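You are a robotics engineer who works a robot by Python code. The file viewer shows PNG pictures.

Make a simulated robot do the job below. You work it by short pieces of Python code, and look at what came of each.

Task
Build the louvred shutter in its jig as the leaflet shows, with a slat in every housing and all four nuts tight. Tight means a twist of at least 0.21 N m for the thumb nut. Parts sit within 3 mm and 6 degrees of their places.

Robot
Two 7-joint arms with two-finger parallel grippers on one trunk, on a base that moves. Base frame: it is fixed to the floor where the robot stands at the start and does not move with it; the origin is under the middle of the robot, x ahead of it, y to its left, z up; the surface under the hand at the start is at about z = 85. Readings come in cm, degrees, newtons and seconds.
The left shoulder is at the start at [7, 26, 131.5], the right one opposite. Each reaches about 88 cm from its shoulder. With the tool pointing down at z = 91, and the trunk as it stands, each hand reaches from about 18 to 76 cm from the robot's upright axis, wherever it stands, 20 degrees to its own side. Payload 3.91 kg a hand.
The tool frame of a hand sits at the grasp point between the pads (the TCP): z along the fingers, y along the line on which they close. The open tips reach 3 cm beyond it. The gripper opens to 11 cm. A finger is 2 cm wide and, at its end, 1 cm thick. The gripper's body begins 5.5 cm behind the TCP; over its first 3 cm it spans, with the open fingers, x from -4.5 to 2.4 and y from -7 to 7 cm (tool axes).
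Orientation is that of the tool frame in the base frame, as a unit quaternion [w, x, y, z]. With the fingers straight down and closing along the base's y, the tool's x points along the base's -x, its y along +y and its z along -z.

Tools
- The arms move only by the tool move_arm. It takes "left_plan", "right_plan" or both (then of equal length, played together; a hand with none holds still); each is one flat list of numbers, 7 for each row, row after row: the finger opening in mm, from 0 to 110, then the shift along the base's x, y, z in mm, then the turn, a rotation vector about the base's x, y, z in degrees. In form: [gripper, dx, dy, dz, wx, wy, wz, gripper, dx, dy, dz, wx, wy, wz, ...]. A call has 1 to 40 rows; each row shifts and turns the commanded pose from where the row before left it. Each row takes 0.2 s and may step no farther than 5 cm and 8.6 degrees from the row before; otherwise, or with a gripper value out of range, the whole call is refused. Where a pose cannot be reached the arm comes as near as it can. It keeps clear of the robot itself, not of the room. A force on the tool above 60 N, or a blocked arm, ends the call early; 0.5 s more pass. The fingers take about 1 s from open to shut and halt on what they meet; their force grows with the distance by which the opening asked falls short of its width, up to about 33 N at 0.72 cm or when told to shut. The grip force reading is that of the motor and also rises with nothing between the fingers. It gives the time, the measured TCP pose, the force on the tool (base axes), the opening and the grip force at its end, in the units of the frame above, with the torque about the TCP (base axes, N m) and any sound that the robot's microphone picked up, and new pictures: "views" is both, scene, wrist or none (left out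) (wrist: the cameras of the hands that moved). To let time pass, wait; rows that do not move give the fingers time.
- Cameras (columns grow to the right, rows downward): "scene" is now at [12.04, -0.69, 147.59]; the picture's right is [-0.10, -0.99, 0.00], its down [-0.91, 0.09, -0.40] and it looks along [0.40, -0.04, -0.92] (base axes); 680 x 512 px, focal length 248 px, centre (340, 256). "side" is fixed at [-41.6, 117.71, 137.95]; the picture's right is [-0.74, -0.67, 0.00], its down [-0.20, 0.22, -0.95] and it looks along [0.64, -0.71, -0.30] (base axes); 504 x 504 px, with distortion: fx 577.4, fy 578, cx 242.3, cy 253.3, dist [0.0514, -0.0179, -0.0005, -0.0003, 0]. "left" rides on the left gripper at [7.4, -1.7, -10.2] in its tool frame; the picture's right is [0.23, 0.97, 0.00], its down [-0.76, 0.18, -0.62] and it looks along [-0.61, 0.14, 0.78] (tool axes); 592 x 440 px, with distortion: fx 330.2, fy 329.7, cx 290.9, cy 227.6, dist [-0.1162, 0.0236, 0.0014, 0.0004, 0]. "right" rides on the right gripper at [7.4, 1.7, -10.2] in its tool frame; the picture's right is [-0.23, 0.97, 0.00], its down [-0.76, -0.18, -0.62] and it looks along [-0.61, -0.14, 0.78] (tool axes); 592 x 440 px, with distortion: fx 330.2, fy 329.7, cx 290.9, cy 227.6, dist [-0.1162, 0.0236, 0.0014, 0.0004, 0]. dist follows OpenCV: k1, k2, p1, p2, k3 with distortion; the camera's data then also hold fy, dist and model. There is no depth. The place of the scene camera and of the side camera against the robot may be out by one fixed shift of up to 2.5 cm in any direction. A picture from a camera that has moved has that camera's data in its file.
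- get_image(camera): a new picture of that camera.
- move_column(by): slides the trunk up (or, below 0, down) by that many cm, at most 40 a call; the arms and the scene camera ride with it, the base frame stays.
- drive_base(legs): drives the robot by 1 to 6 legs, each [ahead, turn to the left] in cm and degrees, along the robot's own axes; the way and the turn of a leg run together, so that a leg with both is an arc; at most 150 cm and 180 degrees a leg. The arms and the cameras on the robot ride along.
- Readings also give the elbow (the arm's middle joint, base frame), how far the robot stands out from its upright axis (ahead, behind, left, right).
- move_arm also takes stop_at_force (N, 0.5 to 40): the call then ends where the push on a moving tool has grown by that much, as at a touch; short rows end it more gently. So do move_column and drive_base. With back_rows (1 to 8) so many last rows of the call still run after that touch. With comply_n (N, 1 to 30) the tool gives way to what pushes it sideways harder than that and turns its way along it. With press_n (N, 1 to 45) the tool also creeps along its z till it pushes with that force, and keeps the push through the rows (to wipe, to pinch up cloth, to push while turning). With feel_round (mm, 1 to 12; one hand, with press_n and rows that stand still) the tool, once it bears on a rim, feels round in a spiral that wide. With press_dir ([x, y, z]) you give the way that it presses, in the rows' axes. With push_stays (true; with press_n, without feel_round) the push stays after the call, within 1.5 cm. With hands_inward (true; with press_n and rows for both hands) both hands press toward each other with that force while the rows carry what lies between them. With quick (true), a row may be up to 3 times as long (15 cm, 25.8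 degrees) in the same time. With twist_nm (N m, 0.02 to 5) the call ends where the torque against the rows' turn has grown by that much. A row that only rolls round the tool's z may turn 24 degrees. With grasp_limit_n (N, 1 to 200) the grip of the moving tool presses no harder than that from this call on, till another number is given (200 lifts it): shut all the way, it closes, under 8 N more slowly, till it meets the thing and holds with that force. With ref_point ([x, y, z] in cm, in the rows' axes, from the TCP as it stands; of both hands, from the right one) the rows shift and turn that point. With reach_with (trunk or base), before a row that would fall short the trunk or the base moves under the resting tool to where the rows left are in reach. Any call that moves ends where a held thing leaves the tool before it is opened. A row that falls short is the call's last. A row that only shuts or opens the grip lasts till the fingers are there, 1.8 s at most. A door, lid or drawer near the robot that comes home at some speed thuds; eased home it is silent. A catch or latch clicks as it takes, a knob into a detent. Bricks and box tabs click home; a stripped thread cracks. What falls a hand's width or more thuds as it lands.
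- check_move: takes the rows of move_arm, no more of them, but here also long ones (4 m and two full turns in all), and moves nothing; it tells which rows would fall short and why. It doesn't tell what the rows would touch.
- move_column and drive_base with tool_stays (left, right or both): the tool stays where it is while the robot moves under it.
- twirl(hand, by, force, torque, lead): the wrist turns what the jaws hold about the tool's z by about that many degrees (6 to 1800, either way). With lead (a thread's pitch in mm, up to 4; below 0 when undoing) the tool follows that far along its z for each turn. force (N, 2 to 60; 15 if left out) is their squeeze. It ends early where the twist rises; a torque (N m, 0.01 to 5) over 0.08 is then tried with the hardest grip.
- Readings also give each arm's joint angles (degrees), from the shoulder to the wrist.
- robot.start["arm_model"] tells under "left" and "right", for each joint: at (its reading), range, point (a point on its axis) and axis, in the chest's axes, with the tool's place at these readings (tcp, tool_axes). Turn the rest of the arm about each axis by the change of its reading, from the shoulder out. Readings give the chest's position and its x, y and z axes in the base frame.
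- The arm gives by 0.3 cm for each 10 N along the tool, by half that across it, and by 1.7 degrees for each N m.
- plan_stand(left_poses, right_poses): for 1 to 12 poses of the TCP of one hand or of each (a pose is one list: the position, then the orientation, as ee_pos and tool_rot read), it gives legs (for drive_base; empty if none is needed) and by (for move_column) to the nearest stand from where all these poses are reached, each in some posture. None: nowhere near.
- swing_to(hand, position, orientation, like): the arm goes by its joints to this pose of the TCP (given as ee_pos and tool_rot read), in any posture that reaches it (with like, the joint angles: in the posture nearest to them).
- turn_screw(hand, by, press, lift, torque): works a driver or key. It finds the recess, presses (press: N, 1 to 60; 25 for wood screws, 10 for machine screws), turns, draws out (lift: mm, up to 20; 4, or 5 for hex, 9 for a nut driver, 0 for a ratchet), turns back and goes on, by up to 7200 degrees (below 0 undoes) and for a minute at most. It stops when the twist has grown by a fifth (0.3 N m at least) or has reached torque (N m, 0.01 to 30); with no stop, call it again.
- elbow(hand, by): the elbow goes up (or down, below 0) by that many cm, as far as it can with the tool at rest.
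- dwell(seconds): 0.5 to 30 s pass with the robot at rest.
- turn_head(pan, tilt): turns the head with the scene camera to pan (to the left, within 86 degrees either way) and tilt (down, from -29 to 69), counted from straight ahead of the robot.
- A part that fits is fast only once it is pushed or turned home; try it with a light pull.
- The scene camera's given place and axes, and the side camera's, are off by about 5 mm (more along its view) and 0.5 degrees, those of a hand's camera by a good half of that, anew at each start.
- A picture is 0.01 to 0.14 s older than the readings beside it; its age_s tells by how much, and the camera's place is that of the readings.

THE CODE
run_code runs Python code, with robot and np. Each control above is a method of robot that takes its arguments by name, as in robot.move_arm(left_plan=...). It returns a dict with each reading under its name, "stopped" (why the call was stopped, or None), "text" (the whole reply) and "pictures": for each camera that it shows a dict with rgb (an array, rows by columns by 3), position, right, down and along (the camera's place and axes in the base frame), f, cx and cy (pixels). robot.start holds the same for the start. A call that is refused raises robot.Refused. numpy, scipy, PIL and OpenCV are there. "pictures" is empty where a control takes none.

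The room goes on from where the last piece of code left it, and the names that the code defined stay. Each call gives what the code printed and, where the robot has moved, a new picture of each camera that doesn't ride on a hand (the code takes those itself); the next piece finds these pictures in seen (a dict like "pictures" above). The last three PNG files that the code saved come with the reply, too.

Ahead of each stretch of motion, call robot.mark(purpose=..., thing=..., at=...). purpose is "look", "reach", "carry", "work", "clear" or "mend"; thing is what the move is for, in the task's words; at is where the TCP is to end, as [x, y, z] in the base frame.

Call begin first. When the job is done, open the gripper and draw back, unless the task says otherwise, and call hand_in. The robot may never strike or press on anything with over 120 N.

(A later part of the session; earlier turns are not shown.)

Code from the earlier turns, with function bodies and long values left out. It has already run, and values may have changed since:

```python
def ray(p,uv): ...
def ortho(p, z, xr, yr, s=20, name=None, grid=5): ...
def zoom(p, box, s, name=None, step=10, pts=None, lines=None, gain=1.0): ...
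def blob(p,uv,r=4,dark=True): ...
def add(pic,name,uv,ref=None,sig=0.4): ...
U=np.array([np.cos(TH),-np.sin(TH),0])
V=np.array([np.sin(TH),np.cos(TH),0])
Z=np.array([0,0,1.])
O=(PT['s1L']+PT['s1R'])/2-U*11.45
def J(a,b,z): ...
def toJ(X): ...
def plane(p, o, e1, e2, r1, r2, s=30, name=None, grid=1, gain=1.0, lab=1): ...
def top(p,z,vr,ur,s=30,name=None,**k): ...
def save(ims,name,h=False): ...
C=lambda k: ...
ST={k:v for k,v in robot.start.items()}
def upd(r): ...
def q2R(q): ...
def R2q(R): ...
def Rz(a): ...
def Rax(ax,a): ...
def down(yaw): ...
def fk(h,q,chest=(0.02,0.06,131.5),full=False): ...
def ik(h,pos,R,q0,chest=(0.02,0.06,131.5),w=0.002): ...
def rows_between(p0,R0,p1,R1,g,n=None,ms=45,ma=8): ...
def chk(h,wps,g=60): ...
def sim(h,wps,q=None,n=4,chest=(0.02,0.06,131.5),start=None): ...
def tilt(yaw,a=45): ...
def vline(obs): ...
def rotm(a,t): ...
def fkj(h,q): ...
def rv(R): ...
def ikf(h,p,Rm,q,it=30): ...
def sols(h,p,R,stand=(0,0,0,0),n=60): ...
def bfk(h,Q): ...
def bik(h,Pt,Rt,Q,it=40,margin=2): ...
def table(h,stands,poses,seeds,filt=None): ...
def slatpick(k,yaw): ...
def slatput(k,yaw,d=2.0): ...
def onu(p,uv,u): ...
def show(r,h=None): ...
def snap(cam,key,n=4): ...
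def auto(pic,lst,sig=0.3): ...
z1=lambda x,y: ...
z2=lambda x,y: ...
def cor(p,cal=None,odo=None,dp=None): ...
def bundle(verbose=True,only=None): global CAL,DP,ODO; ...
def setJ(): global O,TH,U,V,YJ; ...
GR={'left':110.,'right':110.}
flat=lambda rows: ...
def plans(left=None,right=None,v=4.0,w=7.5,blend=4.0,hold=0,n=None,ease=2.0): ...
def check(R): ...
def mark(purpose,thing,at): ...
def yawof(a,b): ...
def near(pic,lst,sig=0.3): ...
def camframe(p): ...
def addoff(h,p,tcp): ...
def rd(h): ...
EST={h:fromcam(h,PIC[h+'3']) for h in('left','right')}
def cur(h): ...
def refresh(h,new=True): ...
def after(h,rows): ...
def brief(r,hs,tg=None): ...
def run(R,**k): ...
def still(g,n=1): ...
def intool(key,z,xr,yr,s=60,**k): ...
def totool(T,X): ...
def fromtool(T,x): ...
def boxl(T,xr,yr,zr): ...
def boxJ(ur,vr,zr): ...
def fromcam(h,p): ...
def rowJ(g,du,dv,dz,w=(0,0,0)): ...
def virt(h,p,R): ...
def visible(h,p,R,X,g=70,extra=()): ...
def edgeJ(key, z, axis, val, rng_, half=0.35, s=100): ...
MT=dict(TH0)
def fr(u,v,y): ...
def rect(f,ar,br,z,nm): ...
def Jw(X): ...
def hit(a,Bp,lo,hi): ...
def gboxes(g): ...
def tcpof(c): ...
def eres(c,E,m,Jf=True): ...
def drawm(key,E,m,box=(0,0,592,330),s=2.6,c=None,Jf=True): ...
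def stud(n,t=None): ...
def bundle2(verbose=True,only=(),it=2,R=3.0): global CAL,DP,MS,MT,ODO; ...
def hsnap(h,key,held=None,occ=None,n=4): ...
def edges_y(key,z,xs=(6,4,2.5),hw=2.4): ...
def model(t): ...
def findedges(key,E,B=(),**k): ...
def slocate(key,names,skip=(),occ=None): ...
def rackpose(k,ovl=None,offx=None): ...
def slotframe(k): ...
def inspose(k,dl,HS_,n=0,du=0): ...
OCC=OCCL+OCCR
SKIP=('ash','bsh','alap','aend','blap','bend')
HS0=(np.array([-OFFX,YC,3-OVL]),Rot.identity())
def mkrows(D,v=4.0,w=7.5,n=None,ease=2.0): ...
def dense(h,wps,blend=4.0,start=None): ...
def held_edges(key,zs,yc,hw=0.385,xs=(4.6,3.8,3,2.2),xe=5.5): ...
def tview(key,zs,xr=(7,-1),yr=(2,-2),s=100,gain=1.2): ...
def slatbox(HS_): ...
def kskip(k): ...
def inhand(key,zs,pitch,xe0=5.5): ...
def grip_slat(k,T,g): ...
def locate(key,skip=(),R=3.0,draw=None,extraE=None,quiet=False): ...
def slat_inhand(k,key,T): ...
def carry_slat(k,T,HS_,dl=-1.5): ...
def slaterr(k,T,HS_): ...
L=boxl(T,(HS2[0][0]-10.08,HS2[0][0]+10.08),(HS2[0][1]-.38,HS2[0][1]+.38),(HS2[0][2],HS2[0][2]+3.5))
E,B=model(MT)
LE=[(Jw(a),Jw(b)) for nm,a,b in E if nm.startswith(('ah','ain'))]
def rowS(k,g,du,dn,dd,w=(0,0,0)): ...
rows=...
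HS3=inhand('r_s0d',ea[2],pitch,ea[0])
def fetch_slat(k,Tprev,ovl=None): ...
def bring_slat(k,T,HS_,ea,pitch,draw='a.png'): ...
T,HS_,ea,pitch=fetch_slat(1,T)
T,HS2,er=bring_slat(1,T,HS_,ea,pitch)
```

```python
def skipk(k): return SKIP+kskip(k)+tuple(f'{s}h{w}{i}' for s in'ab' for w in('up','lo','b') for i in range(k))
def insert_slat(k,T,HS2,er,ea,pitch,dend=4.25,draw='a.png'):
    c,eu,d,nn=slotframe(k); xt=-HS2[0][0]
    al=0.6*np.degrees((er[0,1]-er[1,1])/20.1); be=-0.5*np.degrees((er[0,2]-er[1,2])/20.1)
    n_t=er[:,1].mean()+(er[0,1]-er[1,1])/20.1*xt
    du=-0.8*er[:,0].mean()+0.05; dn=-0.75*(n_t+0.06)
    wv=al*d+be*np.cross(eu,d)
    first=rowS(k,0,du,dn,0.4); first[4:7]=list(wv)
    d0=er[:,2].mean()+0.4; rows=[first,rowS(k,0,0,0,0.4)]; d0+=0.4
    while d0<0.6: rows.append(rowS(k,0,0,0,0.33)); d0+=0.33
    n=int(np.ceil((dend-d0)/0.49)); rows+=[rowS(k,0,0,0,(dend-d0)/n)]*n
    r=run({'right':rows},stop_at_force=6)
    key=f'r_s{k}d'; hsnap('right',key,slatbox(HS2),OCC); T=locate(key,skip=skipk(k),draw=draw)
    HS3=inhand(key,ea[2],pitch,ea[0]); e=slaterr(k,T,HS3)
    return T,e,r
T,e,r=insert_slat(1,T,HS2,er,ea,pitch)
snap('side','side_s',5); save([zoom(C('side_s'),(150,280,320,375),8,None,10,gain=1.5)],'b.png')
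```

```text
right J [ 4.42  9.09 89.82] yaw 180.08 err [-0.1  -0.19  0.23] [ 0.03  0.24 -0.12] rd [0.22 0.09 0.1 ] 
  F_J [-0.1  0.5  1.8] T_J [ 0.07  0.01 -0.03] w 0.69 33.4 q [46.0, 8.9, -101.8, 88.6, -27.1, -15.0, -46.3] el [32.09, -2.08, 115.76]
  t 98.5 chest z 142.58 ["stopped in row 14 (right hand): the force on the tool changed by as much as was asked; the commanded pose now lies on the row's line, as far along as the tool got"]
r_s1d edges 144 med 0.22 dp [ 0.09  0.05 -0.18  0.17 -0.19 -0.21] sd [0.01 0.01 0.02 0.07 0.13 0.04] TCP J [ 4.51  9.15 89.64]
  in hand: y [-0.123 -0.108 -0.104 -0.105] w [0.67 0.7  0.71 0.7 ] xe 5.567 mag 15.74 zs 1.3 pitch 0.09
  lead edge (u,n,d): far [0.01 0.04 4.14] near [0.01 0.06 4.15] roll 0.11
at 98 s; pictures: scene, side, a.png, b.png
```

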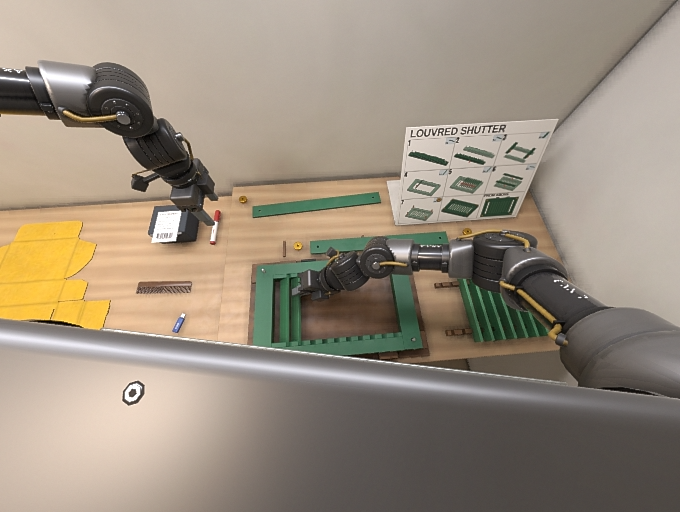

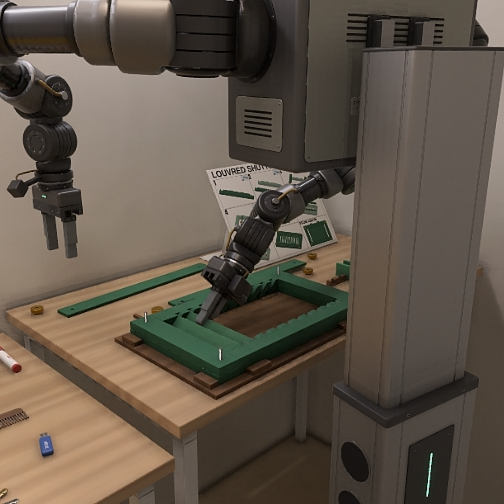

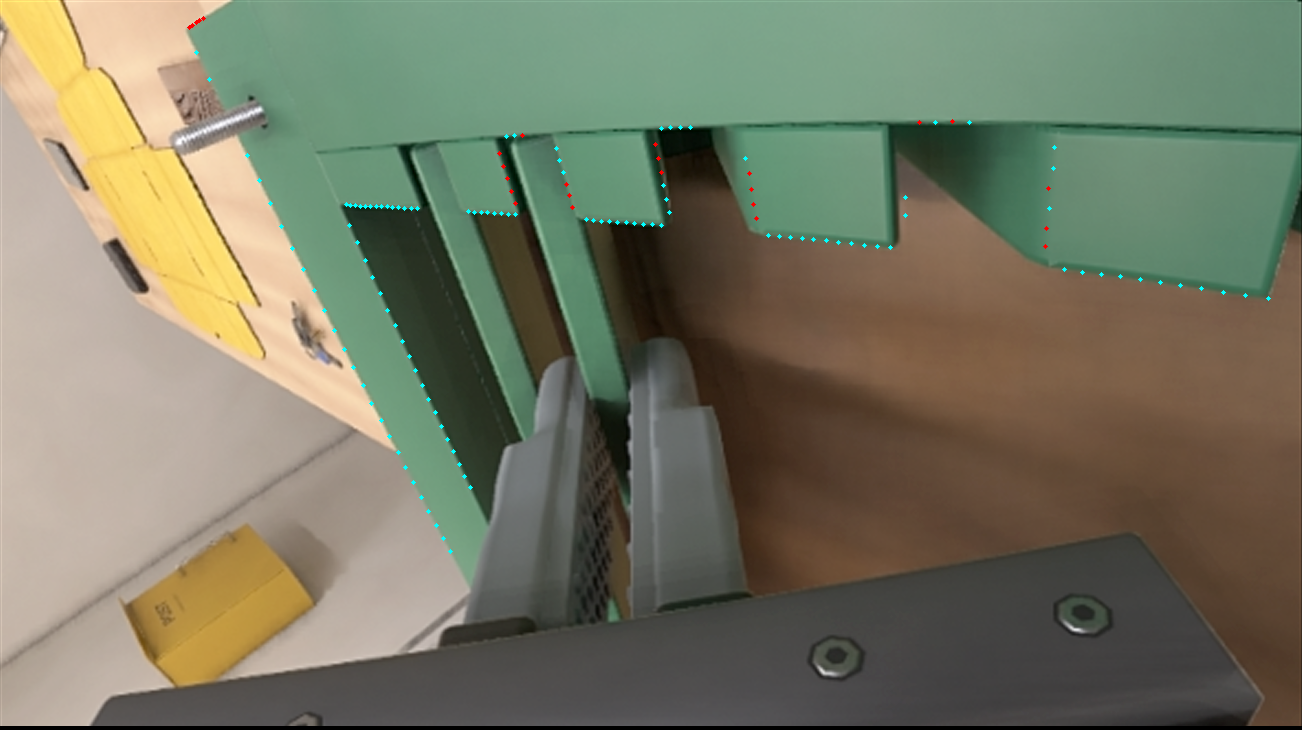

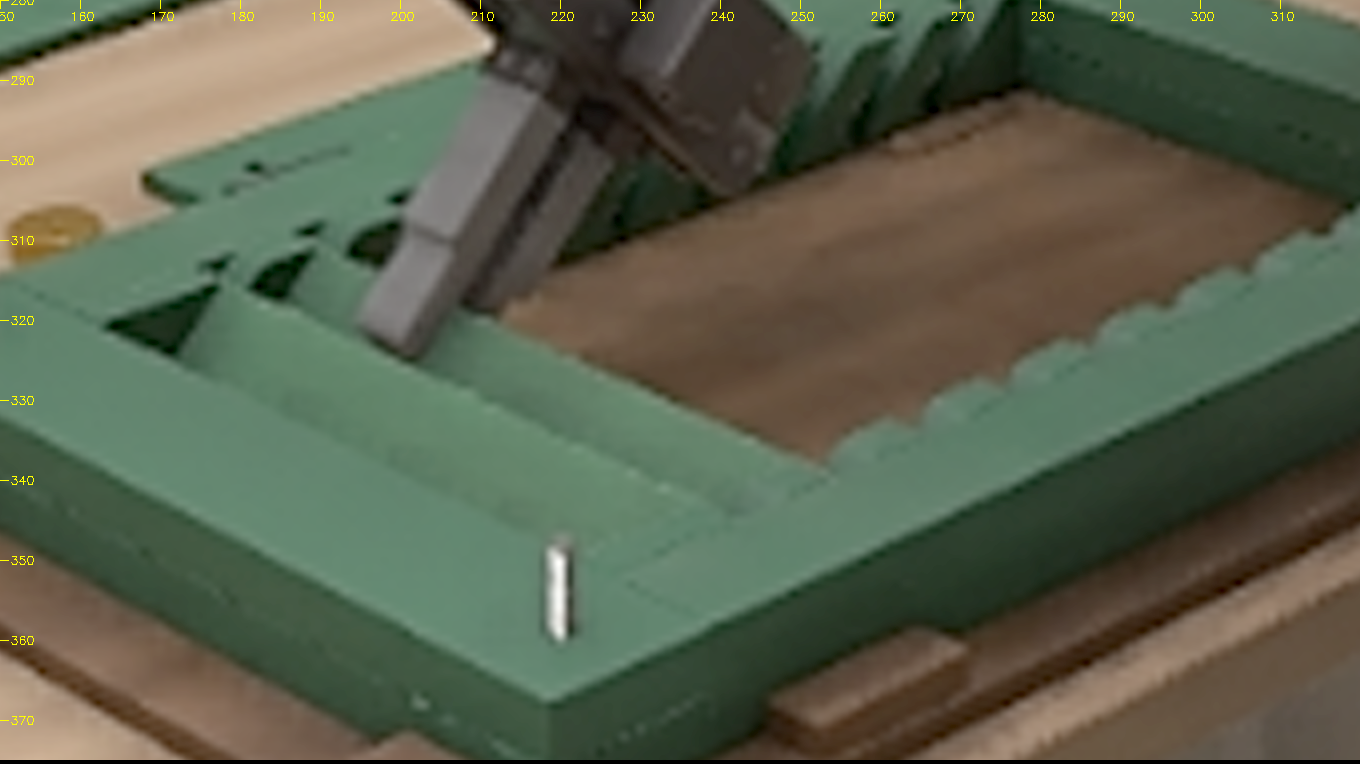

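```python
def cycle(k,T):
    T,HS_,ea,pitch=fetch_slat(k,T); print('  elbow to wall',round(toJ(ST['right_elbow'])[1]+75.5,1))
    T,HS2,er=bring_slat(k,T,HS_,ea,pitch,draw=None)
    CUR.update(k=k,T=T,HS2=HS2,er=er,ea=ea,pitch=pitch)
    assert abs(er[:,:2]).max()<0.33 and abs(HS2[0][0]-HS_[0][0])<0.08
    er2=er.copy(); er2[:,0]-=0.035
    T,e,r=insert_slat(k,T,HS2,er2,ea,pitch); CUR.update(T=T,e=e)
    assert e[:,2].min()>3.95 and abs(toJ(np.array(r['right_wrist_torque'])+O)).max()<0.2
    return T
CUR={}
for k in(2,3): print('--- slat',k+1); T=cycle(k,T)
snap('side','side_s',5); save([zoom(C('side_s'),(150,280,320,375),8,None,10,gain=1.5)],'b.png')
```

```text
--- slat 3
right J [  1.69 -38.86  90.32] yaw 179.84 err [ 0.11 -0.12  0.19] [-0.17  0.23 -0.12] rd [0.23 0.07 0.03] 
  F_J [-0.4 -0.2  0.6] T_J [ 0.   -0.01  0.03] w 1.87 0.1 q [64.5, 51.5, -111.7, 106.0, -52.8, -25.8, -51.8] el [21.88, -25.0, 130.57]
  t 103.6 chest z 142.44 []
r_s2a edges 200 med 0.15 dp [-0.02 -0.12  0.07 -0.09 -0.05 -0.1 ] sd [0.01 0.01 0.01 0.03 0.07 0.06] TCP J [  1.69 -38.98  90.39]
  grasp error [ 0.1  -0.24  0.26]
right J [  1.8  -38.65  90.09] yaw 179.82 err [ 0.11  0.06 -0.07] [-0.   -0.04 -0.02] rd [ 0.02 -0.12  0.17] 
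  F_J [0.7 1.2 0.8] T_J [ 0.02  0.04 -0.01] w 0.67 33.3 q [64.3, 51.2, -111.7, 105.9, -52.7, -25.9, -51.7] el [22.13, -25.02, 130.25]
  t 104.3 chest z 142.44 []
r_s2b edges 171 med 0.14 dp [-0.13 -0.14  0.11 -0.06 -0.02  0.  ] sd [0.01 0.01 0.01 0.03 0.07 0.06] TCP J [  1.68 -38.79  90.21]
  model end [ 5.37 -0.15  1.26]
  in hand: y [-0.09  -0.094 -0.089 -0.091] w [0.7  0.71 0.72 0.7 ] xe 5.366 mag 6.63 zs 1.26 pitch 0.16
  elbow to wall 20.2
right J [ 4.71  2.18 93.47] yaw 180.13 err [ 0.02  0.2  -0.13] [ 0.23 -0.22  0.14] rd [ 0.25 -0.06 -0.01] 
  F_J [0.1 0.5 0.4] T_J [-0.03 -0.05 -0.01] w 0.67 33.3 q [50.0, 19.8, -100.2, 100.6, -29.7, -14.7, -44.7] el [31.26, -9.19, 118.79]
  t 108.4 chest z 142.69 []
r_s2c edges 140 med 0.22 dp [ 0.09 -0.13 -0.16 -0.04 -0.2  -0.15] sd [0.01 0.01 0.02 0.07 0.14 0.03] TCP J [ 4.81  2.06 93.31]
  in hand: y [-0.105 -0.106 -0.109 -0.108] w [0.69 0.69 0.7  0.7 ] xe 5.379 mag 4.66 zs 1.26 pitch 0.16
  lead edge (u,n,d): far [ 0.15 -0.09 -1.27] near [ 0.16 -0.18 -1.16] roll 0.22
right J [ 4.66  5.94 89.81] yaw 180.16 err [-0.01 -0.13  0.17] [-0.05  0.13  0.04] rd [-0.01  0.02 -0.11] 
  F_J [1.1 2.9 0.9] T_J [-0.02 -0.04 -0.01] w 0.67 32.8 q [46.2, 13.4, -101.1, 91.1, -27.3, -13.4, -47.9] el [31.1, -5.1, 116.28]
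  t 111.9 chest z 142.5 ["stopped in row 13 (right hand): the force on the tool changed by as much as was asked; the commanded pose now lies on the row's line, as far along as the tool got"]
r_s2d edges 160 med 0.19 dp [ 0.    0.01 -0.18  0.11 -0.17 -0.21] sd [0.01 0.01 0.01 0.06 0.1  0.03] TCP J [ 4.66  5.95 89.63]
  in hand: y [-0.131 -0.113 -0.112 -0.109] w [0.66 0.69 0.7  0.7 ] xe 5.422 mag 14.0 zs 1.26 pitch 0.16
  lead edge (u,n,d): far [0.02 0.06 4.11] near [0.02 0.06 4.13] roll 0.31
--- slat 4
right J [  1.49 -41.87  90.31] yaw 179.85 err [-0.09 -0.04  0.18] [-0.02  0.14 -0.11] rd [ 0.15  0.   -0.1 ] 
  F_J [ 0.4 -0.1 -0.5] T_J [-0.    0.02 -0.02] w 1.87 0.0 q [63.8, 54.9, -110.7, 103.5, -51.1, -23.5, -57.7] el [19.9, -26.13, 130.95]
  t 116.8 chest z 142.62 []
r_s3a edges 192 med 0.19 dp [-0.02 -0.1  -0.03 -0.09  0.01 -0.07] sd [0.01 0.01 0.01 0.04 0.07 0.06] TCP J [  1.48 -41.97  90.28]
  grasp error [-0.1  -0.14  0.15]
right J [  1.58 -41.79  90.27] yaw 179.97 err [0.09 0.   0.05] [ 0.07 -0.05  0.11] rd [ 0.11 -0.01 -0.13] 
  F_J [0.1 1.1 0.5] T_J [0.06 0.02 0.01] w 0.68 32.5 q [63.8, 54.9, -110.7, 103.5, -51.0, -23.5, -57.8] el [19.9, -26.13, 130.95]
  t 117.5 chest z 142.62 []
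r_s3b edges 168 med 0.17 dp [-0.1  -0.11 -0.03 -0.15 -0.04 -0.05] sd [0.01 0.01 0.01 0.04 0.08 0.06] TCP J [  1.49 -41.9   90.24]
  model end [ 5.56 -0.15  1.3 ]
  in hand: y [-0.095 -0.1   -0.092 -0.095] w [0.7  0.71 0.72 0.71] xe 5.547 mag 7.08 zs 1.3 pitch 0.05
  elbow to wall 18.9
right J [ 4.59 -1.01 93.52] yaw 180.07 err [ 0.09  0.23 -0.1 ] [-0.07  0.02  0.16] rd [ 0.16 -0.15  0.04] 
  F_J [ 0.2  0.3 -1. ] T_J [0.02 0.   0.  ] w 0.68 32.9 q [50.4, 24.3, -100.0, 102.9, -29.9, -13.1, -45.8] el [30.06, -11.95, 119.34]
  t 121.4 chest z 142.57 []
r_s3c edges 156 med 0.19 dp [-0.01 -0.1  -0.03  0.   -0.15 -0.17] sd [0.01 0.01 0.02 0.06 0.1  0.03] TCP J [ 4.59 -1.12 93.49]
  in hand: y [-0.103 -0.103 -0.106 -0.101] w [0.68 0.68 0.68 0.67] xe 5.558 mag 5.14 zs 1.3 pitch 0.05
  lead edge (u,n,d): far [ 0.11  0.01 -1.34] near [ 0.11 -0.02 -1.3 ] roll -0.06
right J [ 4.51  2.79 89.76] yaw 180.0 err [-0.09 -0.1   0.21] [ 0.1  -0.02 -0.07] rd [0.24 0.07 0.03] 
  F_J [-1.8  0.8  2.8] T_J [0.04 0.18 0.05] w 0.68 32.9 q [46.5, 17.8, -100.8, 93.7, -27.4, -12.3, -49.3] el [30.21, -7.51, 116.69]
  t 124.6 chest z 142.59 []
r_s3d edges 183 med 0.2 dp [ 0.02 -0.06 -0.1   0.13 -0.24 -0.16] sd [0.01 0.01 0.01 0.05 0.1  0.03] TCP J [ 4.53  2.72 89.66]
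  in hand: y [-0.116 -0.111 -0.111 -0.111] w [0.69 0.7  0.71 0.7 ] xe 5.557 mag 12.02 zs 1.3 pitch 0.05
  lead edge (u,n,d): far [0.05 0.05 4.09] near [0.05 0.02 4.14] roll 0.17
at 125 s; pictures: scene, side, a.png, b.png
```

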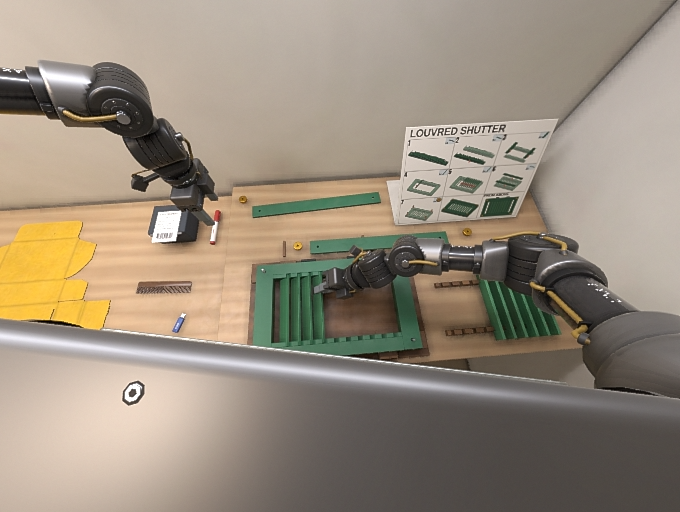

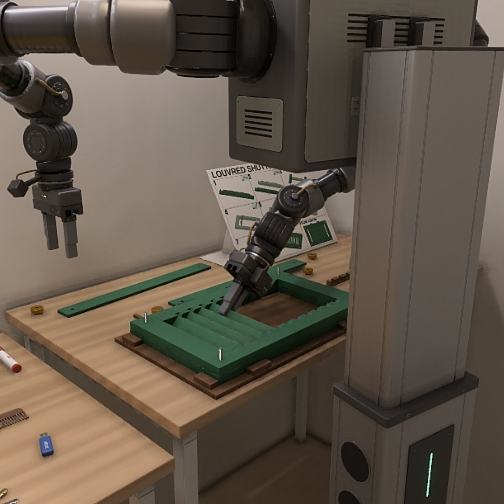

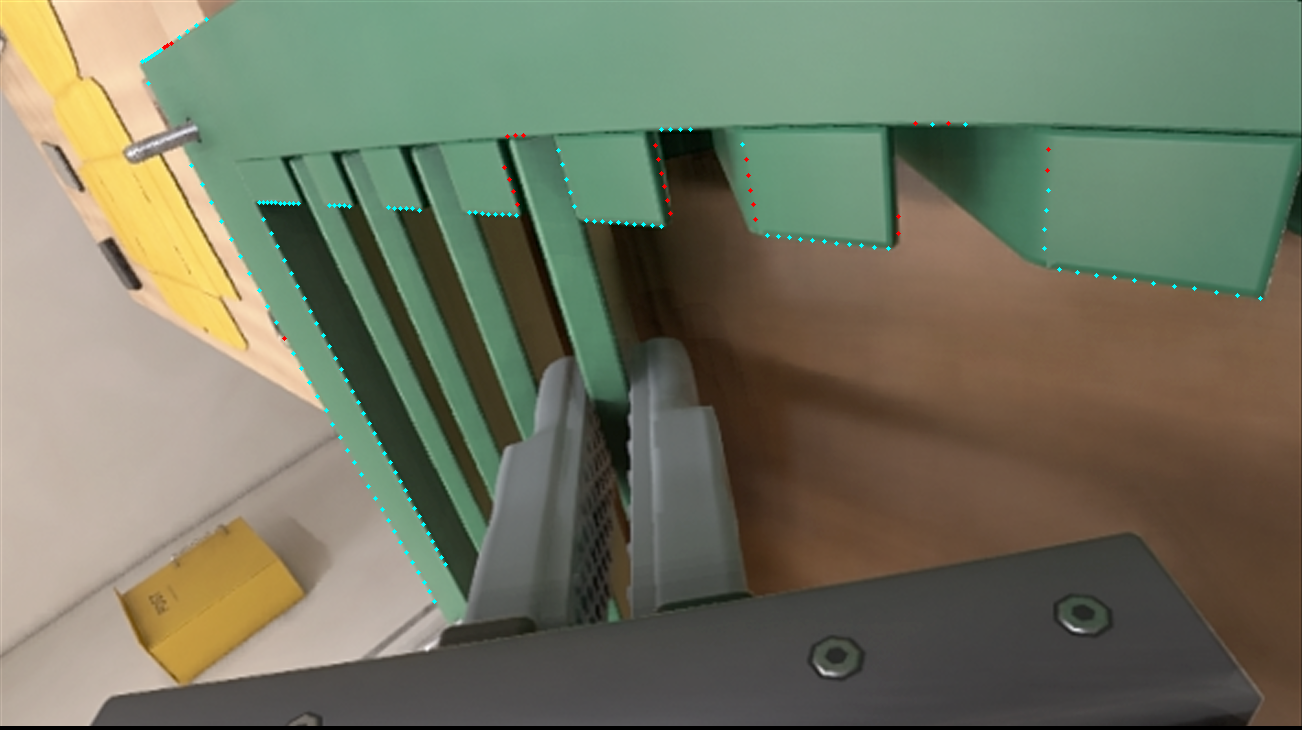

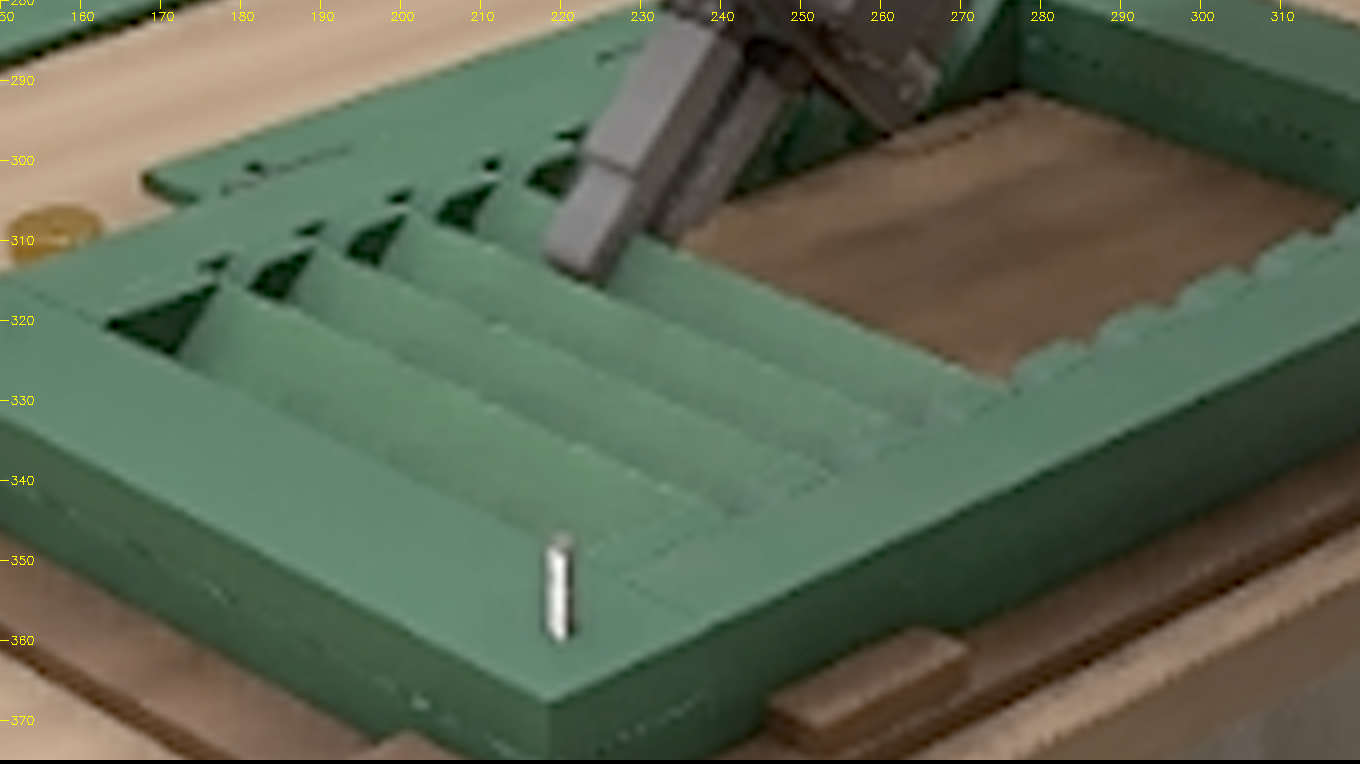

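```python
c=C('r_s3d'); Tc=tcpof(c)
for uv in[(50,316),(514,243),(573,317)]:
    a=totool(Tc,c['position']); d=Tc[1].inv().apply(ray(c,uv)); print(uv,(a+d*(2.4-a[0])/d[0]).round(2),(a+d*(-5.5-a[2])/d[2]).round(2))
rackpose0=rackpose
def rackpose(k,ovl=None,offx=None,ff=True):
    g,R=rackpose0(k,ovl,offx); return g,R
FF=0.13*V-0.17*Z
def fetch_slat(k,Tprev,ovl=None,offx=None):
    g,Rg=rackpose0(k,ovl,offx); EST['right']=(Tprev[0]-FF,Tprev[1]); p0,R0=EST['right']; c,eu,d,nn=slotframe(0); GR['right']=14
    a=p0-3.4*d; b=p0-8.5*d; e=g+[0,0,5.8]
    R=plans(right=[(a,R0,14,1.8),(b,Rax(U,-9)*R0,19),(e,Rg,19),(g+[0,0,3],Rg,19,1.6),(g,Rg,19,1.2)],v=4,blend=[1,4,2.6,1])
    R['right']=still(14,1)+R['right']
    c=robot.check_move(right_plan=flat(R['right'])); assert 'every row' in c['text'],c['text']
    mark('reach',f'slat {k+1} (after letting go of slat {k})',g)
    r=run(R); assert r['stopped'] is None
    key=f'r_s{k}a'; hsnap('right',key,None,OCC); T=locate(key,skip=SKIP+kskip(k-1))
    e=toJ(T[0]-g+O); print('  grasp error',e.round(2)); assert abs(e[1])<0.4 and abs(e[2])<0.5
    e=-e*0.6
    r=run({'right':[rowJ(14,0,e[1],e[2])]+still(0,1)}); assert 0.55<r['right_gripper_width']<0.9
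    key=f'r_s{k}b'; hsnap('right',key,slatbox(HS0),OCC); T=locate(key,skip=SKIP+kskip(k))
    HS_,ea,pitch=slat_inhand(k,key,T)
    return T,HS_,ea,pitch
for k in(4,5): print('--- slat',k+1); T=cycle(k,T)
snap('side','side_s',5); save([zoom(C('side_s'),(170,260,340,365),8,None,10,gain=1.5)],'b.png')
```

```text
(50, 316) [ 2.4  -5.42 -5.62] [ 2.28 -5.6  -5.5 ]
(514, 243) [ 2.4   5.31 -5.69] [ 2.19  5.45 -5.5 ]
(573, 317) [ 2.4   5.36 -7.49] [-1.13  7.8  -5.5 ]
--- slat 5
right J [  1.52 -44.82  90.04] yaw 179.8 err [-0.07  0.11 -0.09] [-0.39  0.35 -0.17] rd [ 0.04 -0.07  0.02] 
  F_J [ 0.1 -0.6 -0.2] T_J [-0.01  0.01  0.01] w 1.88 0.1 q [65.3, 56.8, -112.8, 100.4, -48.9, -20.5, -61.8] el [19.25, -26.7, 131.62]
  t 129.8 chest z 142.43 []
r_s4a edges 174 med 0.16 dp [-0.   -0.1  -0.1  -0.04  0.06 -0.1 ] sd [0.01 0.01 0.01 0.04 0.08 0.06] TCP J [  1.52 -44.92  89.95]
  grasp error [-0.06  0.01 -0.19]
right J [  1.49 -44.83  90.04] yaw 179.83 err [-0.03  0.   -0.11] [-0.11 -0.12  0.04] rd [ 0.24  0.02 -0.05] 
  F_J [-1.  -0.7 -0.6] T_J [ 0.   -0.01  0.  ] w 0.68 32.9 q [65.4, 56.9, -112.8, 100.5, -49.0, -20.5, -61.8] el [19.25, -26.7, 131.62]
  t 130.4 chest z 142.43 []
r_s4b edges 157 med 0.17 dp [ 0.02 -0.11  0.03  0.04  0.02 -0.08] sd [0.01 0.01 0.01 0.04 0.09 0.07] TCP J [  1.51 -44.93  90.08]
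  model end [ 5.54 -0.11  1.12]
  in hand: y [-0.1   -0.104 -0.099 -0.097] w [0.7  0.71 0.72 0.71] xe 5.535 mag 8.18 zs 1.12 pitch 0.22
  elbow to wall 18.3
right J [ 4.66 -4.21 93.27] yaw 180.41 err [ 0.15  0.11 -0.23] [0.26 0.15 0.38] rd [0.25 0.12 0.21] 
  F_J [-0.7  0.6 -1.1] T_J [ 0.02 -0.03  0.02] w 0.68 33.4 q [50.8, 28.3, -100.0, 103.2, -29.9, -9.5, -48.0] el [28.83, -13.88, 120.15]
  t 134.5 chest z 142.58 []
r_s4c edges 168 med 0.24 dp [ 0.05 -0.12  0.02  0.02 -0.04 -0.25] sd [0.01 0.01 0.01 0.04 0.07 0.02] TCP J [ 4.72 -4.33 93.29]
  in hand: y [-0.106 -0.107 -0.109 -0.107] w [0.67 0.68 0.68 0.67] xe 5.539 mag 5.23 zs 1.12 pitch 0.22
  lead edge (u,n,d): far [ 0.19 -0.12 -1.34] near [ 0.19 -0.12 -1.4 ] roll 0.27
right J [ 4.43 -0.3  89.63] yaw 180.37 err [-0.16 -0.09  0.3 ] [0.05 0.08 0.03] rd [ 0.23  0.03 -0.05] 
  F_J [ 0.1  0.5 -0.2] T_J [-0.03 -0.03 -0.02] w 0.68 33.2 q [47.3, 21.8, -101.7, 95.3, -26.5, -9.8, -50.5] el [29.71, -9.89, 117.53]
  t 138.2 chest z 142.62 ["stopped in row 14 (right hand): the force on the tool changed by as much as was asked; the commanded pose now lies on the row's line, as far along as the tool got"]
r_s4d edges 201 med 0.22 dp [ 0.01 -0.03 -0.13  0.16 -0.2  -0.26] sd [0.01 0.01 0.01 0.05 0.08 0.03] TCP J [ 4.45 -0.33 89.5 ]
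  in hand: y [-0.129 -0.112 -0.113 -0.112] w [0.66 0.7  0.7  0.7 ] xe 5.622 mag 15.97 zs 1.12 pitch 0.22
  lead edge (u,n,d): far [0.01 0.06 4.16] near [0.01 0.03 4.14] roll 0.46
--- slat 6
right J [  1.85 -47.98  90.12] yaw 179.97 err [ 0.27  0.05 -0.01] [-0.2   0.21  0.01] rd [0.   0.07 0.03] 
  F_J [0.4 0.2 0.6] T_J [-0.01  0.01  0.02] w 1.87 0.1 q [64.3, 59.3, -110.7, 96.4, -48.4, -17.1, -67.8] el [17.7, -27.31, 132.16]
  t 143.3 chest z 142.59 []
r_s5a edges 170 med 0.19 dp [-0.2  -0.    0.02 -0.02  0.15 -0.08] sd [0.01 0.01 0.01 0.04 0.12 0.06] TCP J [  1.65 -47.99  90.14]
  grasp error [0.07 0.04 0.01]
right J [  1.77 -47.92  90.04] yaw 179.91 err [-0.09  0.09 -0.08] [ 0.05  0.03 -0.06] rd [ 0.05 -0.09  0.09] 
  F_J [-0.9  1.1  0.7] T_J [-0.    0.01 -0.02] w 0.68 33.2 q [64.3, 59.2, -110.6, 96.2, -48.3, -17.1, -67.9] el [17.58, -27.11, 132.32]
  t 144.3 chest z 142.59 []
r_s5b edges 149 med 0.21 dp [-0.05 -0.12  0.03 -0.06 -0.    0.01] sd [0.01 0.01 0.01 0.04 0.09 0.06] TCP J [  1.73 -48.04  90.07]
  model end [ 5.32 -0.09  1.11]
  in hand: y [-0.115 -0.117 -0.109 -0.113] w [0.71 0.71 0.72 0.71] xe 5.303 mag 7.59 zs 1.11 pitch 0.23
  elbow to wall 17.8
right J [ 4.73 -7.35 93.56] yaw 179.97 err [-0.01  0.18  0.08] [-0.07 -0.33 -0.07] rd [ 0.04  0.01 -0.17] 
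  F_J [ 0.2 -0.1  0.5] T_J [-0.02  0.02  0.  ] w 0.68 33.1 q [51.6, 32.5, -100.8, 104.3, -29.0, -7.4, -49.7] el [27.67, -16.27, 121.39]
  t 148.3 chest z 142.6 []
r_s5c edges 180 med 0.21 dp [-0.01 -0.07 -0.22  0.02 -0.02 -0.15] sd [0.01 0.01 0.02 0.05 0.06 0.02] TCP J [ 4.72 -7.41 93.34]
  in hand: y [-0.111 -0.111 -0.112 -0.108] w [0.67 0.67 0.67 0.67] xe 5.31 mag 4.74 zs 1.11 pitch 0.23
  lead edge (u,n,d): far [ 0.02 -0.02 -1.36] near [ 0.02 -0.05 -1.22] roll -0.03
right J [ 4.82 -3.41 89.74] yaw 180.12 err [0.02 0.04 0.12] [0.16 0.27 0.05] rd [ 0.05 -0.18 -0.06] 
  F_J [-0.5  1.5  2.5] T_J [ 0.04 -0.12  0.08] w 0.68 33.1 q [47.8, 25.7, -101.3, 96.0, -26.9, -7.3, -52.2] el [28.15, -12.25, 118.23]
  t 151.2 chest z 142.6 []
r_s5d edges 181 med 0.25 dp [-0.04 -0.09 -0.14  0.14 -0.11 -0.21] sd [0.01 0.03 0.02 0.05 0.06 0.03] TCP J [ 4.78 -3.5  89.61]
  in hand: y [-0.123 -0.133 -0.122 -0.121] w [0.7  0.68 0.7  0.7 ] xe 5.324 mag 10.33 zs 1.11 pitch 0.23
  lead edge (u,n,d): far [0.06 0.12 4.08] near [0.06 0.16 4.1 ] roll 0.25
at 151 s; pictures: scene, side, a.png, b.png
```

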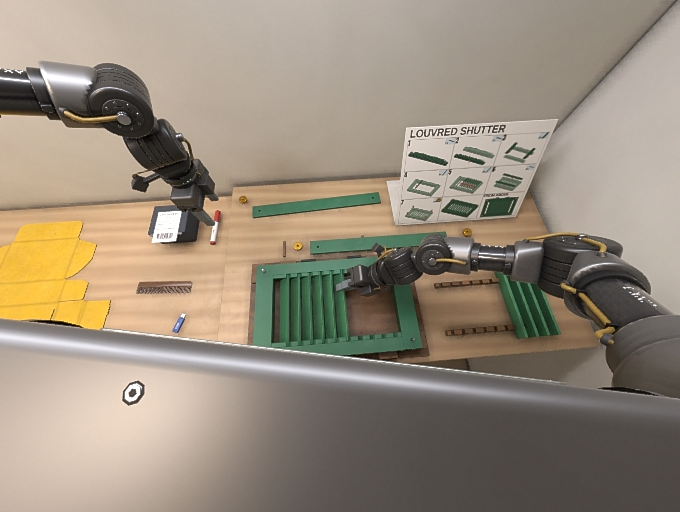

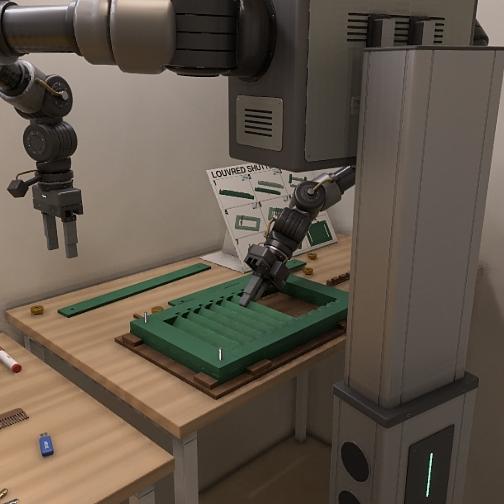

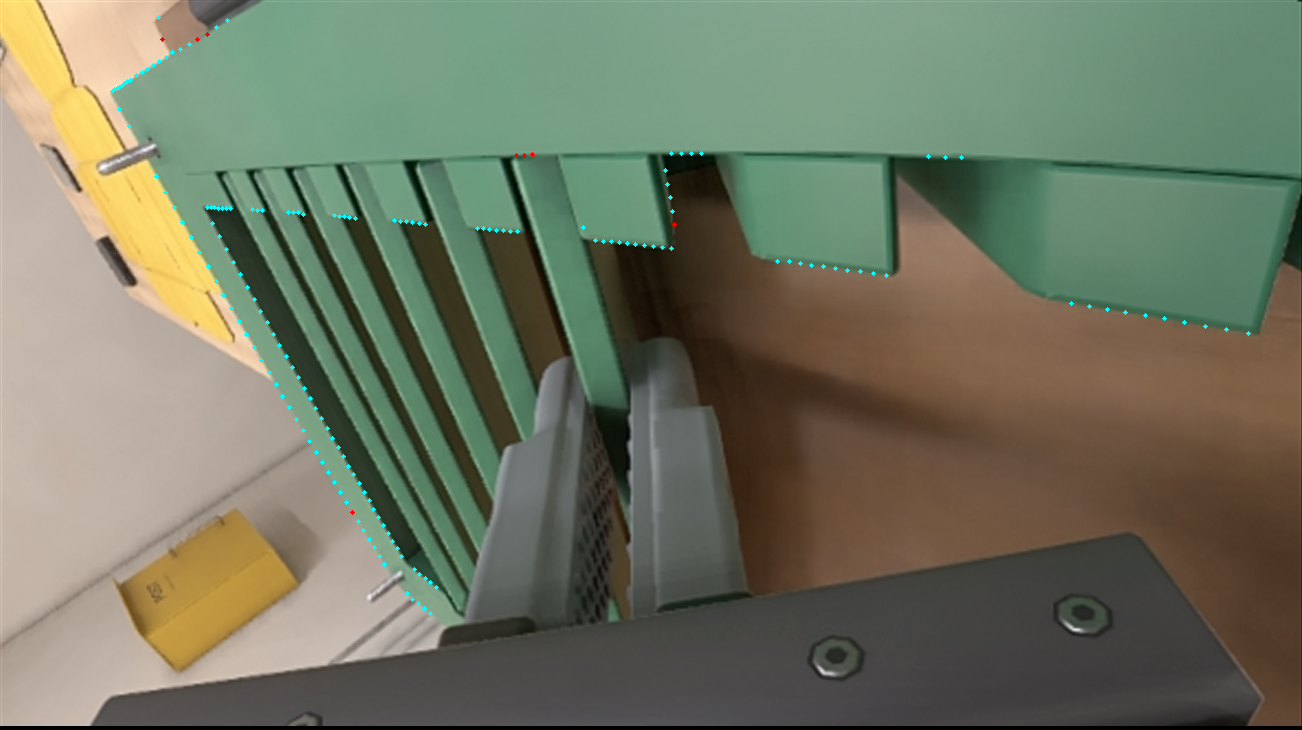

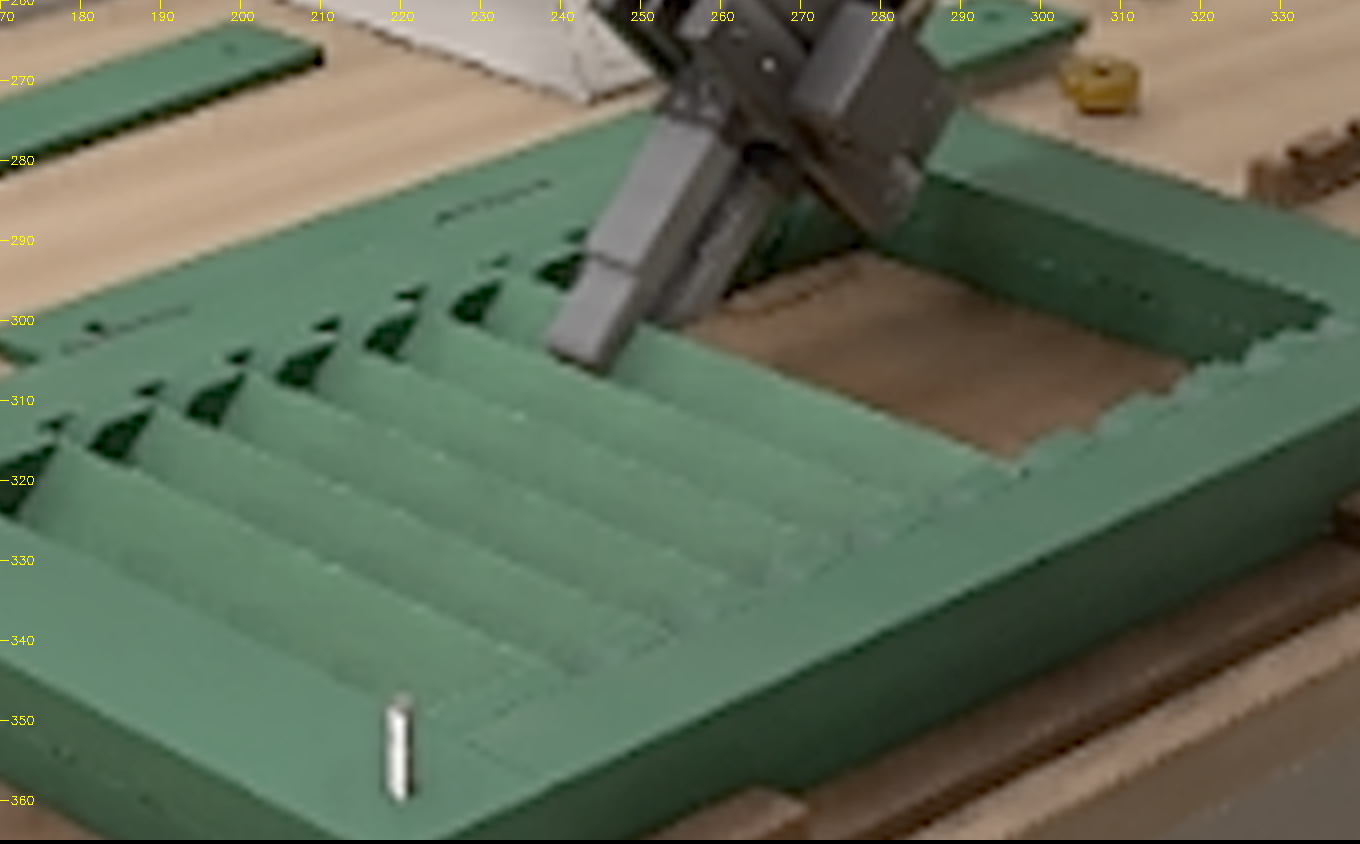

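```python
def cycle(k,T,ovl=None):
    T,HS_,ea,pitch=fetch_slat(k,T,ovl); cl=toJ(ST['right_elbow'])[1]+75.5; print('  elbow to wall',round(cl,1))
    T,HS2,er=bring_slat(k,T,HS_,ea,pitch,draw='c.png')
    CUR.update(k=k,T=T,HS2=HS2,er=er,ea=ea,pitch=pitch)
    assert abs(er[:,:2]).max()<0.33 and abs(HS2[0][0]-HS_[0][0])<0.08
    er2=er.copy(); er2[:,0]-=0.02; er2[:,1]+=0.04
    T,e,r=insert_slat(k,T,HS2,er2,ea,pitch); CUR.update(T=T,e=e)
    assert e[:,2].min()>3.95 and abs(toJ(np.array(r['right_wrist_torque'])+O)).max()<0.22 and cl>12
    return T
for k,o in((6,1.8),(7,1.55),(8,1.55)): print('--- slat',k+1); T=cycle(k,T,o)
snap('side','side_s',5); save([zoom(C('side_s'),(190,250,360,355),8,None,10,gain=1.5)],'b.png')
```

```text
--- slat 7
right J [  1.7  -51.04  89.87] yaw 179.77 err [ 0.12  0.09 -0.26] [ 0.    0.04 -0.2 ] rd [-0.07 -0.   -0.08] 
  F_J [-0.   0.2 -0.4] T_J [-0.01 -0.02  0.04] w 1.9 0.0 q [65.5, 60.9, -112.8, 92.4, -46.0, -13.2, -72.0] el [16.41, -27.82, 132.94]
  t 156.2 chest z 142.69 []
r_s6a edges 142 med 0.21 dp [-0.16 -0.07  0.   -0.    0.07 -0.08] sd [0.01 0.01 0.01 0.05 0.11 0.06] TCP J [  1.54 -51.12  89.87]
  grasp error [-0.04  0.01 -0.26]
right J [  1.64 -50.88  89.89] yaw 179.8 err [-0.06  0.17 -0.14] [0.11 0.04 0.03] rd [ 0.09 -0.13  0.02] 
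  F_J [-0.5 -0.7  0.1] T_J [ 0.   -0.03 -0.01] w 0.67 32.8 q [65.6, 61.0, -112.8, 92.5, -46.1, -13.3, -72.0] el [16.74, -27.81, 132.76]
  t 156.9 chest z 142.68 []
r_s6b edges 119 med 0.22 dp [-0.16 -0.23  0.03 -0.11 -0.02 -0.04] sd [0.01 0.01 0.01 0.05 0.1  0.07] TCP J [  1.5  -51.12  89.92]
  model end [ 5.55 -0.08  0.98]
  in hand: y [-0.121 -0.12  -0.114 -0.114] w [0.7  0.71 0.72 0.7 ] xe 5.528 mag 7.28 zs 0.98 pitch 0.07
  elbow to wall 17.1
right J [  4.44 -10.44  93.59] yaw 180.24 err [-0.07  0.18  0.21] [-0.37 -0.19  0.31] rd [0.12 0.1  0.09] 
  F_J [ 0.  -0.1 -0.7] T_J [-0.03 -0.01 -0.01] w 0.67 33.3 q [53.1, 36.4, -102.2, 105.5, -28.6, -4.9, -51.0] el [26.44, -18.31, 122.85]
  t 160.9 chest z 142.68 []
r_s6c edges 182 med 0.18 dp [-0.01 -0.2  -0.04 -0.   -0.1  -0.09] sd [0.01 0.01 0.02 0.04 0.06 0.02] TCP J [  4.44 -10.63  93.55]
  in hand: y [-0.11  -0.114 -0.114 -0.116] w [0.66 0.67 0.67 0.67] xe 5.537 mag 4.26 zs 0.98 pitch 0.07
  lead edge (u,n,d): far [-0.05  0.12 -1.64] near [-0.05 -0.01 -1.62] roll -0.35
right J [ 4.57 -6.54 89.55] yaw 180.17 err [ 0.01 -0.16  0.22] [0.21 0.03 0.07] rd [ 0.01 -0.08 -0.02] 
  F_J [-0.4 -0.2  1.5] T_J [0.08 0.03 0.01] w 0.67 33.0 q [48.8, 29.6, -102.5, 97.4, -26.1, -5.3, -53.5] el [27.39, -14.06, 119.18]
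  t 164.6 chest z 142.59 ["stopped in row 15 (right hand): the force on the tool changed by as much as was asked; the commanded pose now lies on the row's line, as far along as the tool got"]
r_s6d edges 215 med 0.2 dp [-0.01 -0.05 -0.15  0.13 -0.1  -0.16] sd [0.   0.01 0.01 0.03 0.05 0.02] TCP J [ 4.56 -6.59 89.4 ]
  in hand: y [-0.115 -0.108 -0.11  -0.111] w [0.67 0.69 0.7  0.7 ] xe 5.514 mag 9.36 zs 0.98 pitch 0.07
  lead edge (u,n,d): far [0.03 0.04 4.16] near [ 0.03 -0.    4.17] roll -0.01
--- slat 8
right J [  1.58 -54.37  90.31] yaw 179.86 err [ 0.   -0.14 -0.07] [-0.06  0.06 -0.1 ] rd [ 0.15  0.06 -0.15] 
  F_J [-0.7 -0.1  0.3] T_J [ 0.02 -0.01 -0.05] w 1.88 0.0 q [65.8, 62.5, -112.2, 87.9, -45.9, -9.5, -76.9] el [16.23, -28.45, 133.26]
  t 169.7 chest z 142.5 []
r_s7a edges 105 med 0.25 dp [-0.03 -0.08 -0.06 -0.    0.04 -0.11] sd [0.01 0.01 0.02 0.06 0.11 0.07] TCP J [  1.55 -54.45  90.25]
  grasp error [-0.03 -0.22 -0.13]
right J [  1.67 -54.34  90.35] yaw 179.96 err [ 0.09 -0.11 -0.04] [0.02 0.13 0.09] rd [0.2  0.19 0.02] 
  F_J [-0.6 -0.5 -0.5] T_J [ 0.01 -0.01  0.  ] w 0.68 33.5 q [65.9, 62.6, -112.2, 88.2, -46.1, -9.7, -76.6] el [16.23, -28.45, 133.26]
  t 170.4 chest z 142.5 []
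r_s7b edges 84 med 0.3 dp [-0.09  0.06  0.02 -0.06 -0.04 -0.08] sd [0.01 0.01 0.03 0.06 0.11 0.08] TCP J [  1.58 -54.28  90.37]
  model end [ 5.47 -0.14  1.42]
  in hand: y [-0.091 -0.094 -0.091 -0.092] w [0.7  0.71 0.72 0.71] xe 5.451 mag 7.39 zs 1.42 pitch 0.16
  elbow to wall 16.4
right J [  4.78 -13.72  93.77] yaw 179.67 err [0.19 0.39 0.06] [-0.01 -0.06 -0.32] rd [ 0.18 -0.15  0.01] 
  F_J [-0.   0.5  0.2] T_J [ 0.   -0.01 -0.01] w 0.69 32.9 q [53.2, 40.5, -101.2, 104.9, -29.2, -0.9, -53.3] el [24.54, -20.32, 123.65]
  t 174.4 chest z 142.65 []
r_s7c edges 183 med 0.17 dp [-0.04 -0.24 -0.06  0.19 -0.19 -0.09] sd [0.01 0.01 0.01 0.03 0.07 0.02] TCP J [  4.75 -13.97  93.71]
  in hand: y [-0.101 -0.104 -0.105 -0.103] w [0.66 0.67 0.67 0.67] xe 5.466 mag 4.08 zs 1.42 pitch 0.16
  lead edge (u,n,d): far [ 0.23  0.12 -1.44] near [ 0.23  0.16 -1.28] roll 0.2
right J [  4.68 -10.1   89.81] yaw 180.25 err [ 0.01 -0.22  0.13] [ 0.04 -0.09  0.37] rd [0.17 0.03 0.12] 
  F_J [0.7 2.7 1.4] T_J [ 0.01  0.02 -0.02] w 0.69 32.6 q [50.1, 34.0, -103.2, 98.3, -25.9, -1.8, -55.0] el [26.46, -16.8, 120.46]
  t 178.1 chest z 142.52 ["stopped in row 14 (right hand): the force on the tool changed by as much as was asked; the commanded pose now lies on the row's line, as far along as the tool got"]
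r_s7d edges 210 med 0.17 dp [-0.05 -0.02 -0.09  0.09 -0.06 -0.22] sd [0.   0.01 0.01 0.04 0.06 0.02] TCP J [  4.63 -10.12  89.72]
  in hand: y [-0.119 -0.11  -0.112 -0.112] w [0.67 0.69 0.7  0.7 ] xe 5.446 mag 10.21 zs 1.42 pitch 0.16
  lead edge (u,n,d): far [0.04 0.04 4.15] near [0.04 0.01 4.16] roll 0.14
--- slat 9
right J [  1.43 -57.5   90.53] yaw 180.04 err [-0.15 -0.18  0.14] [-0.2   0.38  0.08] rd [ 0.27  0.08 -0.13] 
  F_J [ 0.2 -0.1 -0.1] T_J [0.02 0.02 0.02] w 1.89 0.0 q [66.3, 63.4, -112.5, 83.0, -45.8, -5.7, -81.3] el [15.5, -28.56, 133.65]
  t 183.0 chest z 142.6 []
r_s8a edges 53 med 0.19 dp [-0.05 -0.11 -0.03 -0.01  0.01 -0.11] sd [0.01 0.01 0.03 0.11 0.11 0.09] TCP J [  1.38 -57.62  90.5 ]
  grasp error [-0.2  -0.29  0.11]
right J [  1.46 -57.24  90.52] yaw 179.97 err [0.03 0.09 0.06] [-0.04  0.01 -0.07] rd [ 0.16 -0.05  0.04] 
  F_J [0.8 0.1 0.3] T_J [-0.02 -0.02  0.01] w 0.71 32.9 q [66.3, 63.3, -112.5, 83.4, -45.8, -6.0, -80.9] el [15.5, -28.56, 133.65]
  t 183.7 chest z 142.6 []
r_s8b edges 42 med 0.24 dp [-0.02 -0.1  -0.05  0.    0.   -0.03] sd [0.02 0.01 0.09 0.11 0.11 0.09] TCP J [  1.45 -57.34  90.47]
  model end [ 5.6  -0.09  1.5 ]
  in hand: y [-0.099 -0.103 -0.1   -0.101] w [0.7  0.71 0.72 0.7 ] xe 5.598 mag 6.64 zs 1.5 pitch 0.38
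  elbow to wall 16.2
right J [  4.71 -16.98  93.63] yaw 180.05 err [ 0.27  0.4  -0.15] [-0.06 -0.26 -0.1 ] rd [ 0.02 -0.22 -0.03] 
  F_J [-0.2  0.3  0.2] T_J [-0.06 -0.03  0.  ] w 0.71 33.1 q [54.6, 44.2, -102.4, 104.3, -29.2, 3.1, -55.5] el [23.47, -21.75, 124.92]
  t 187.8 chest z 142.44 []
r_s8c edges 148 med 0.13 dp [-0.08 -0.08 -0.15  0.04  0.01 -0.12] sd [0.01 0.01 0.02 0.04 0.06 0.03] TCP J [  4.64 -17.07  93.48]
  in hand: y [-0.117 -0.116 -0.119 -0.117] w [0.69 0.69 0.69 0.69] xe 5.607 mag 3.38 zs 1.5 pitch 0.38
  lead edge (u,n,d): far [ 0.24  0.03 -1.1 ] near [ 0.24  0.03 -0.98] roll -0.0
right J [  4.5  -16.72  93.01] yaw 180.04 err [-0.09 -3.41  3.19] [ 0.25  0.15 -0.12] rd [ 0.28 -0.07  0.1 ] 
  F_J [-0.1  0.1  1.8] T_J [ 0.03 -0.04  0.  ] w 0.71 32.9 q [53.8, 43.6, -102.4, 103.4, -28.9, 3.4, -56.0] el [23.41, -21.32, 124.49]
  t 189.1 chest z 142.44 ["stopped in row 4 (right hand): the force on the tool changed by as much as was asked; the commanded pose now lies on the row's line, as far along as the tool got"]
r_s8d edges 158 med 0.13 dp [-0.03 -0.03 -0.12  0.06 -0.1  -0.02] sd [0.01 0.01 0.01 0.03 0.06 0.02] TCP J [  4.48 -16.75  92.89]
  in hand: y [-0.112 -0.112 -0.118 -0.116] w [0.69 0.69 0.69 0.69] xe 5.61 mag 3.69 zs 1.5 pitch 0.38
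  lead edge (u,n,d): far [ 0.06 -0.15 -0.44] near [ 0.06 -0.13 -0.4 ] roll 0.26
Traceback (most recent call last):
  File "code77", line 11, in <module>
    for k,o in((6,1.8),(7,1.55),(8,1.55)): print('--- slat',k+1); T=cycle(k,T,o)
                                                                    ~~~~~^^^^^^^
  File "code77", line 9, in cycle
    assert e[:,2].min()>3.95 and abs(toJ(np.array(r['right_wrist_torque'])+O)).max()<0.22 and cl>12
           ^^^^^^^^^^^^^^^^^^^^^^^^^^^^^^^^^^^^^^^^^^^^^^^^^^^^^^^^^^^^^^^^^^^^^^^^^^^^^^^^^^^^^^^^
AssertionError
at 189 s; pictures: scene, side, c.png, a.png
```

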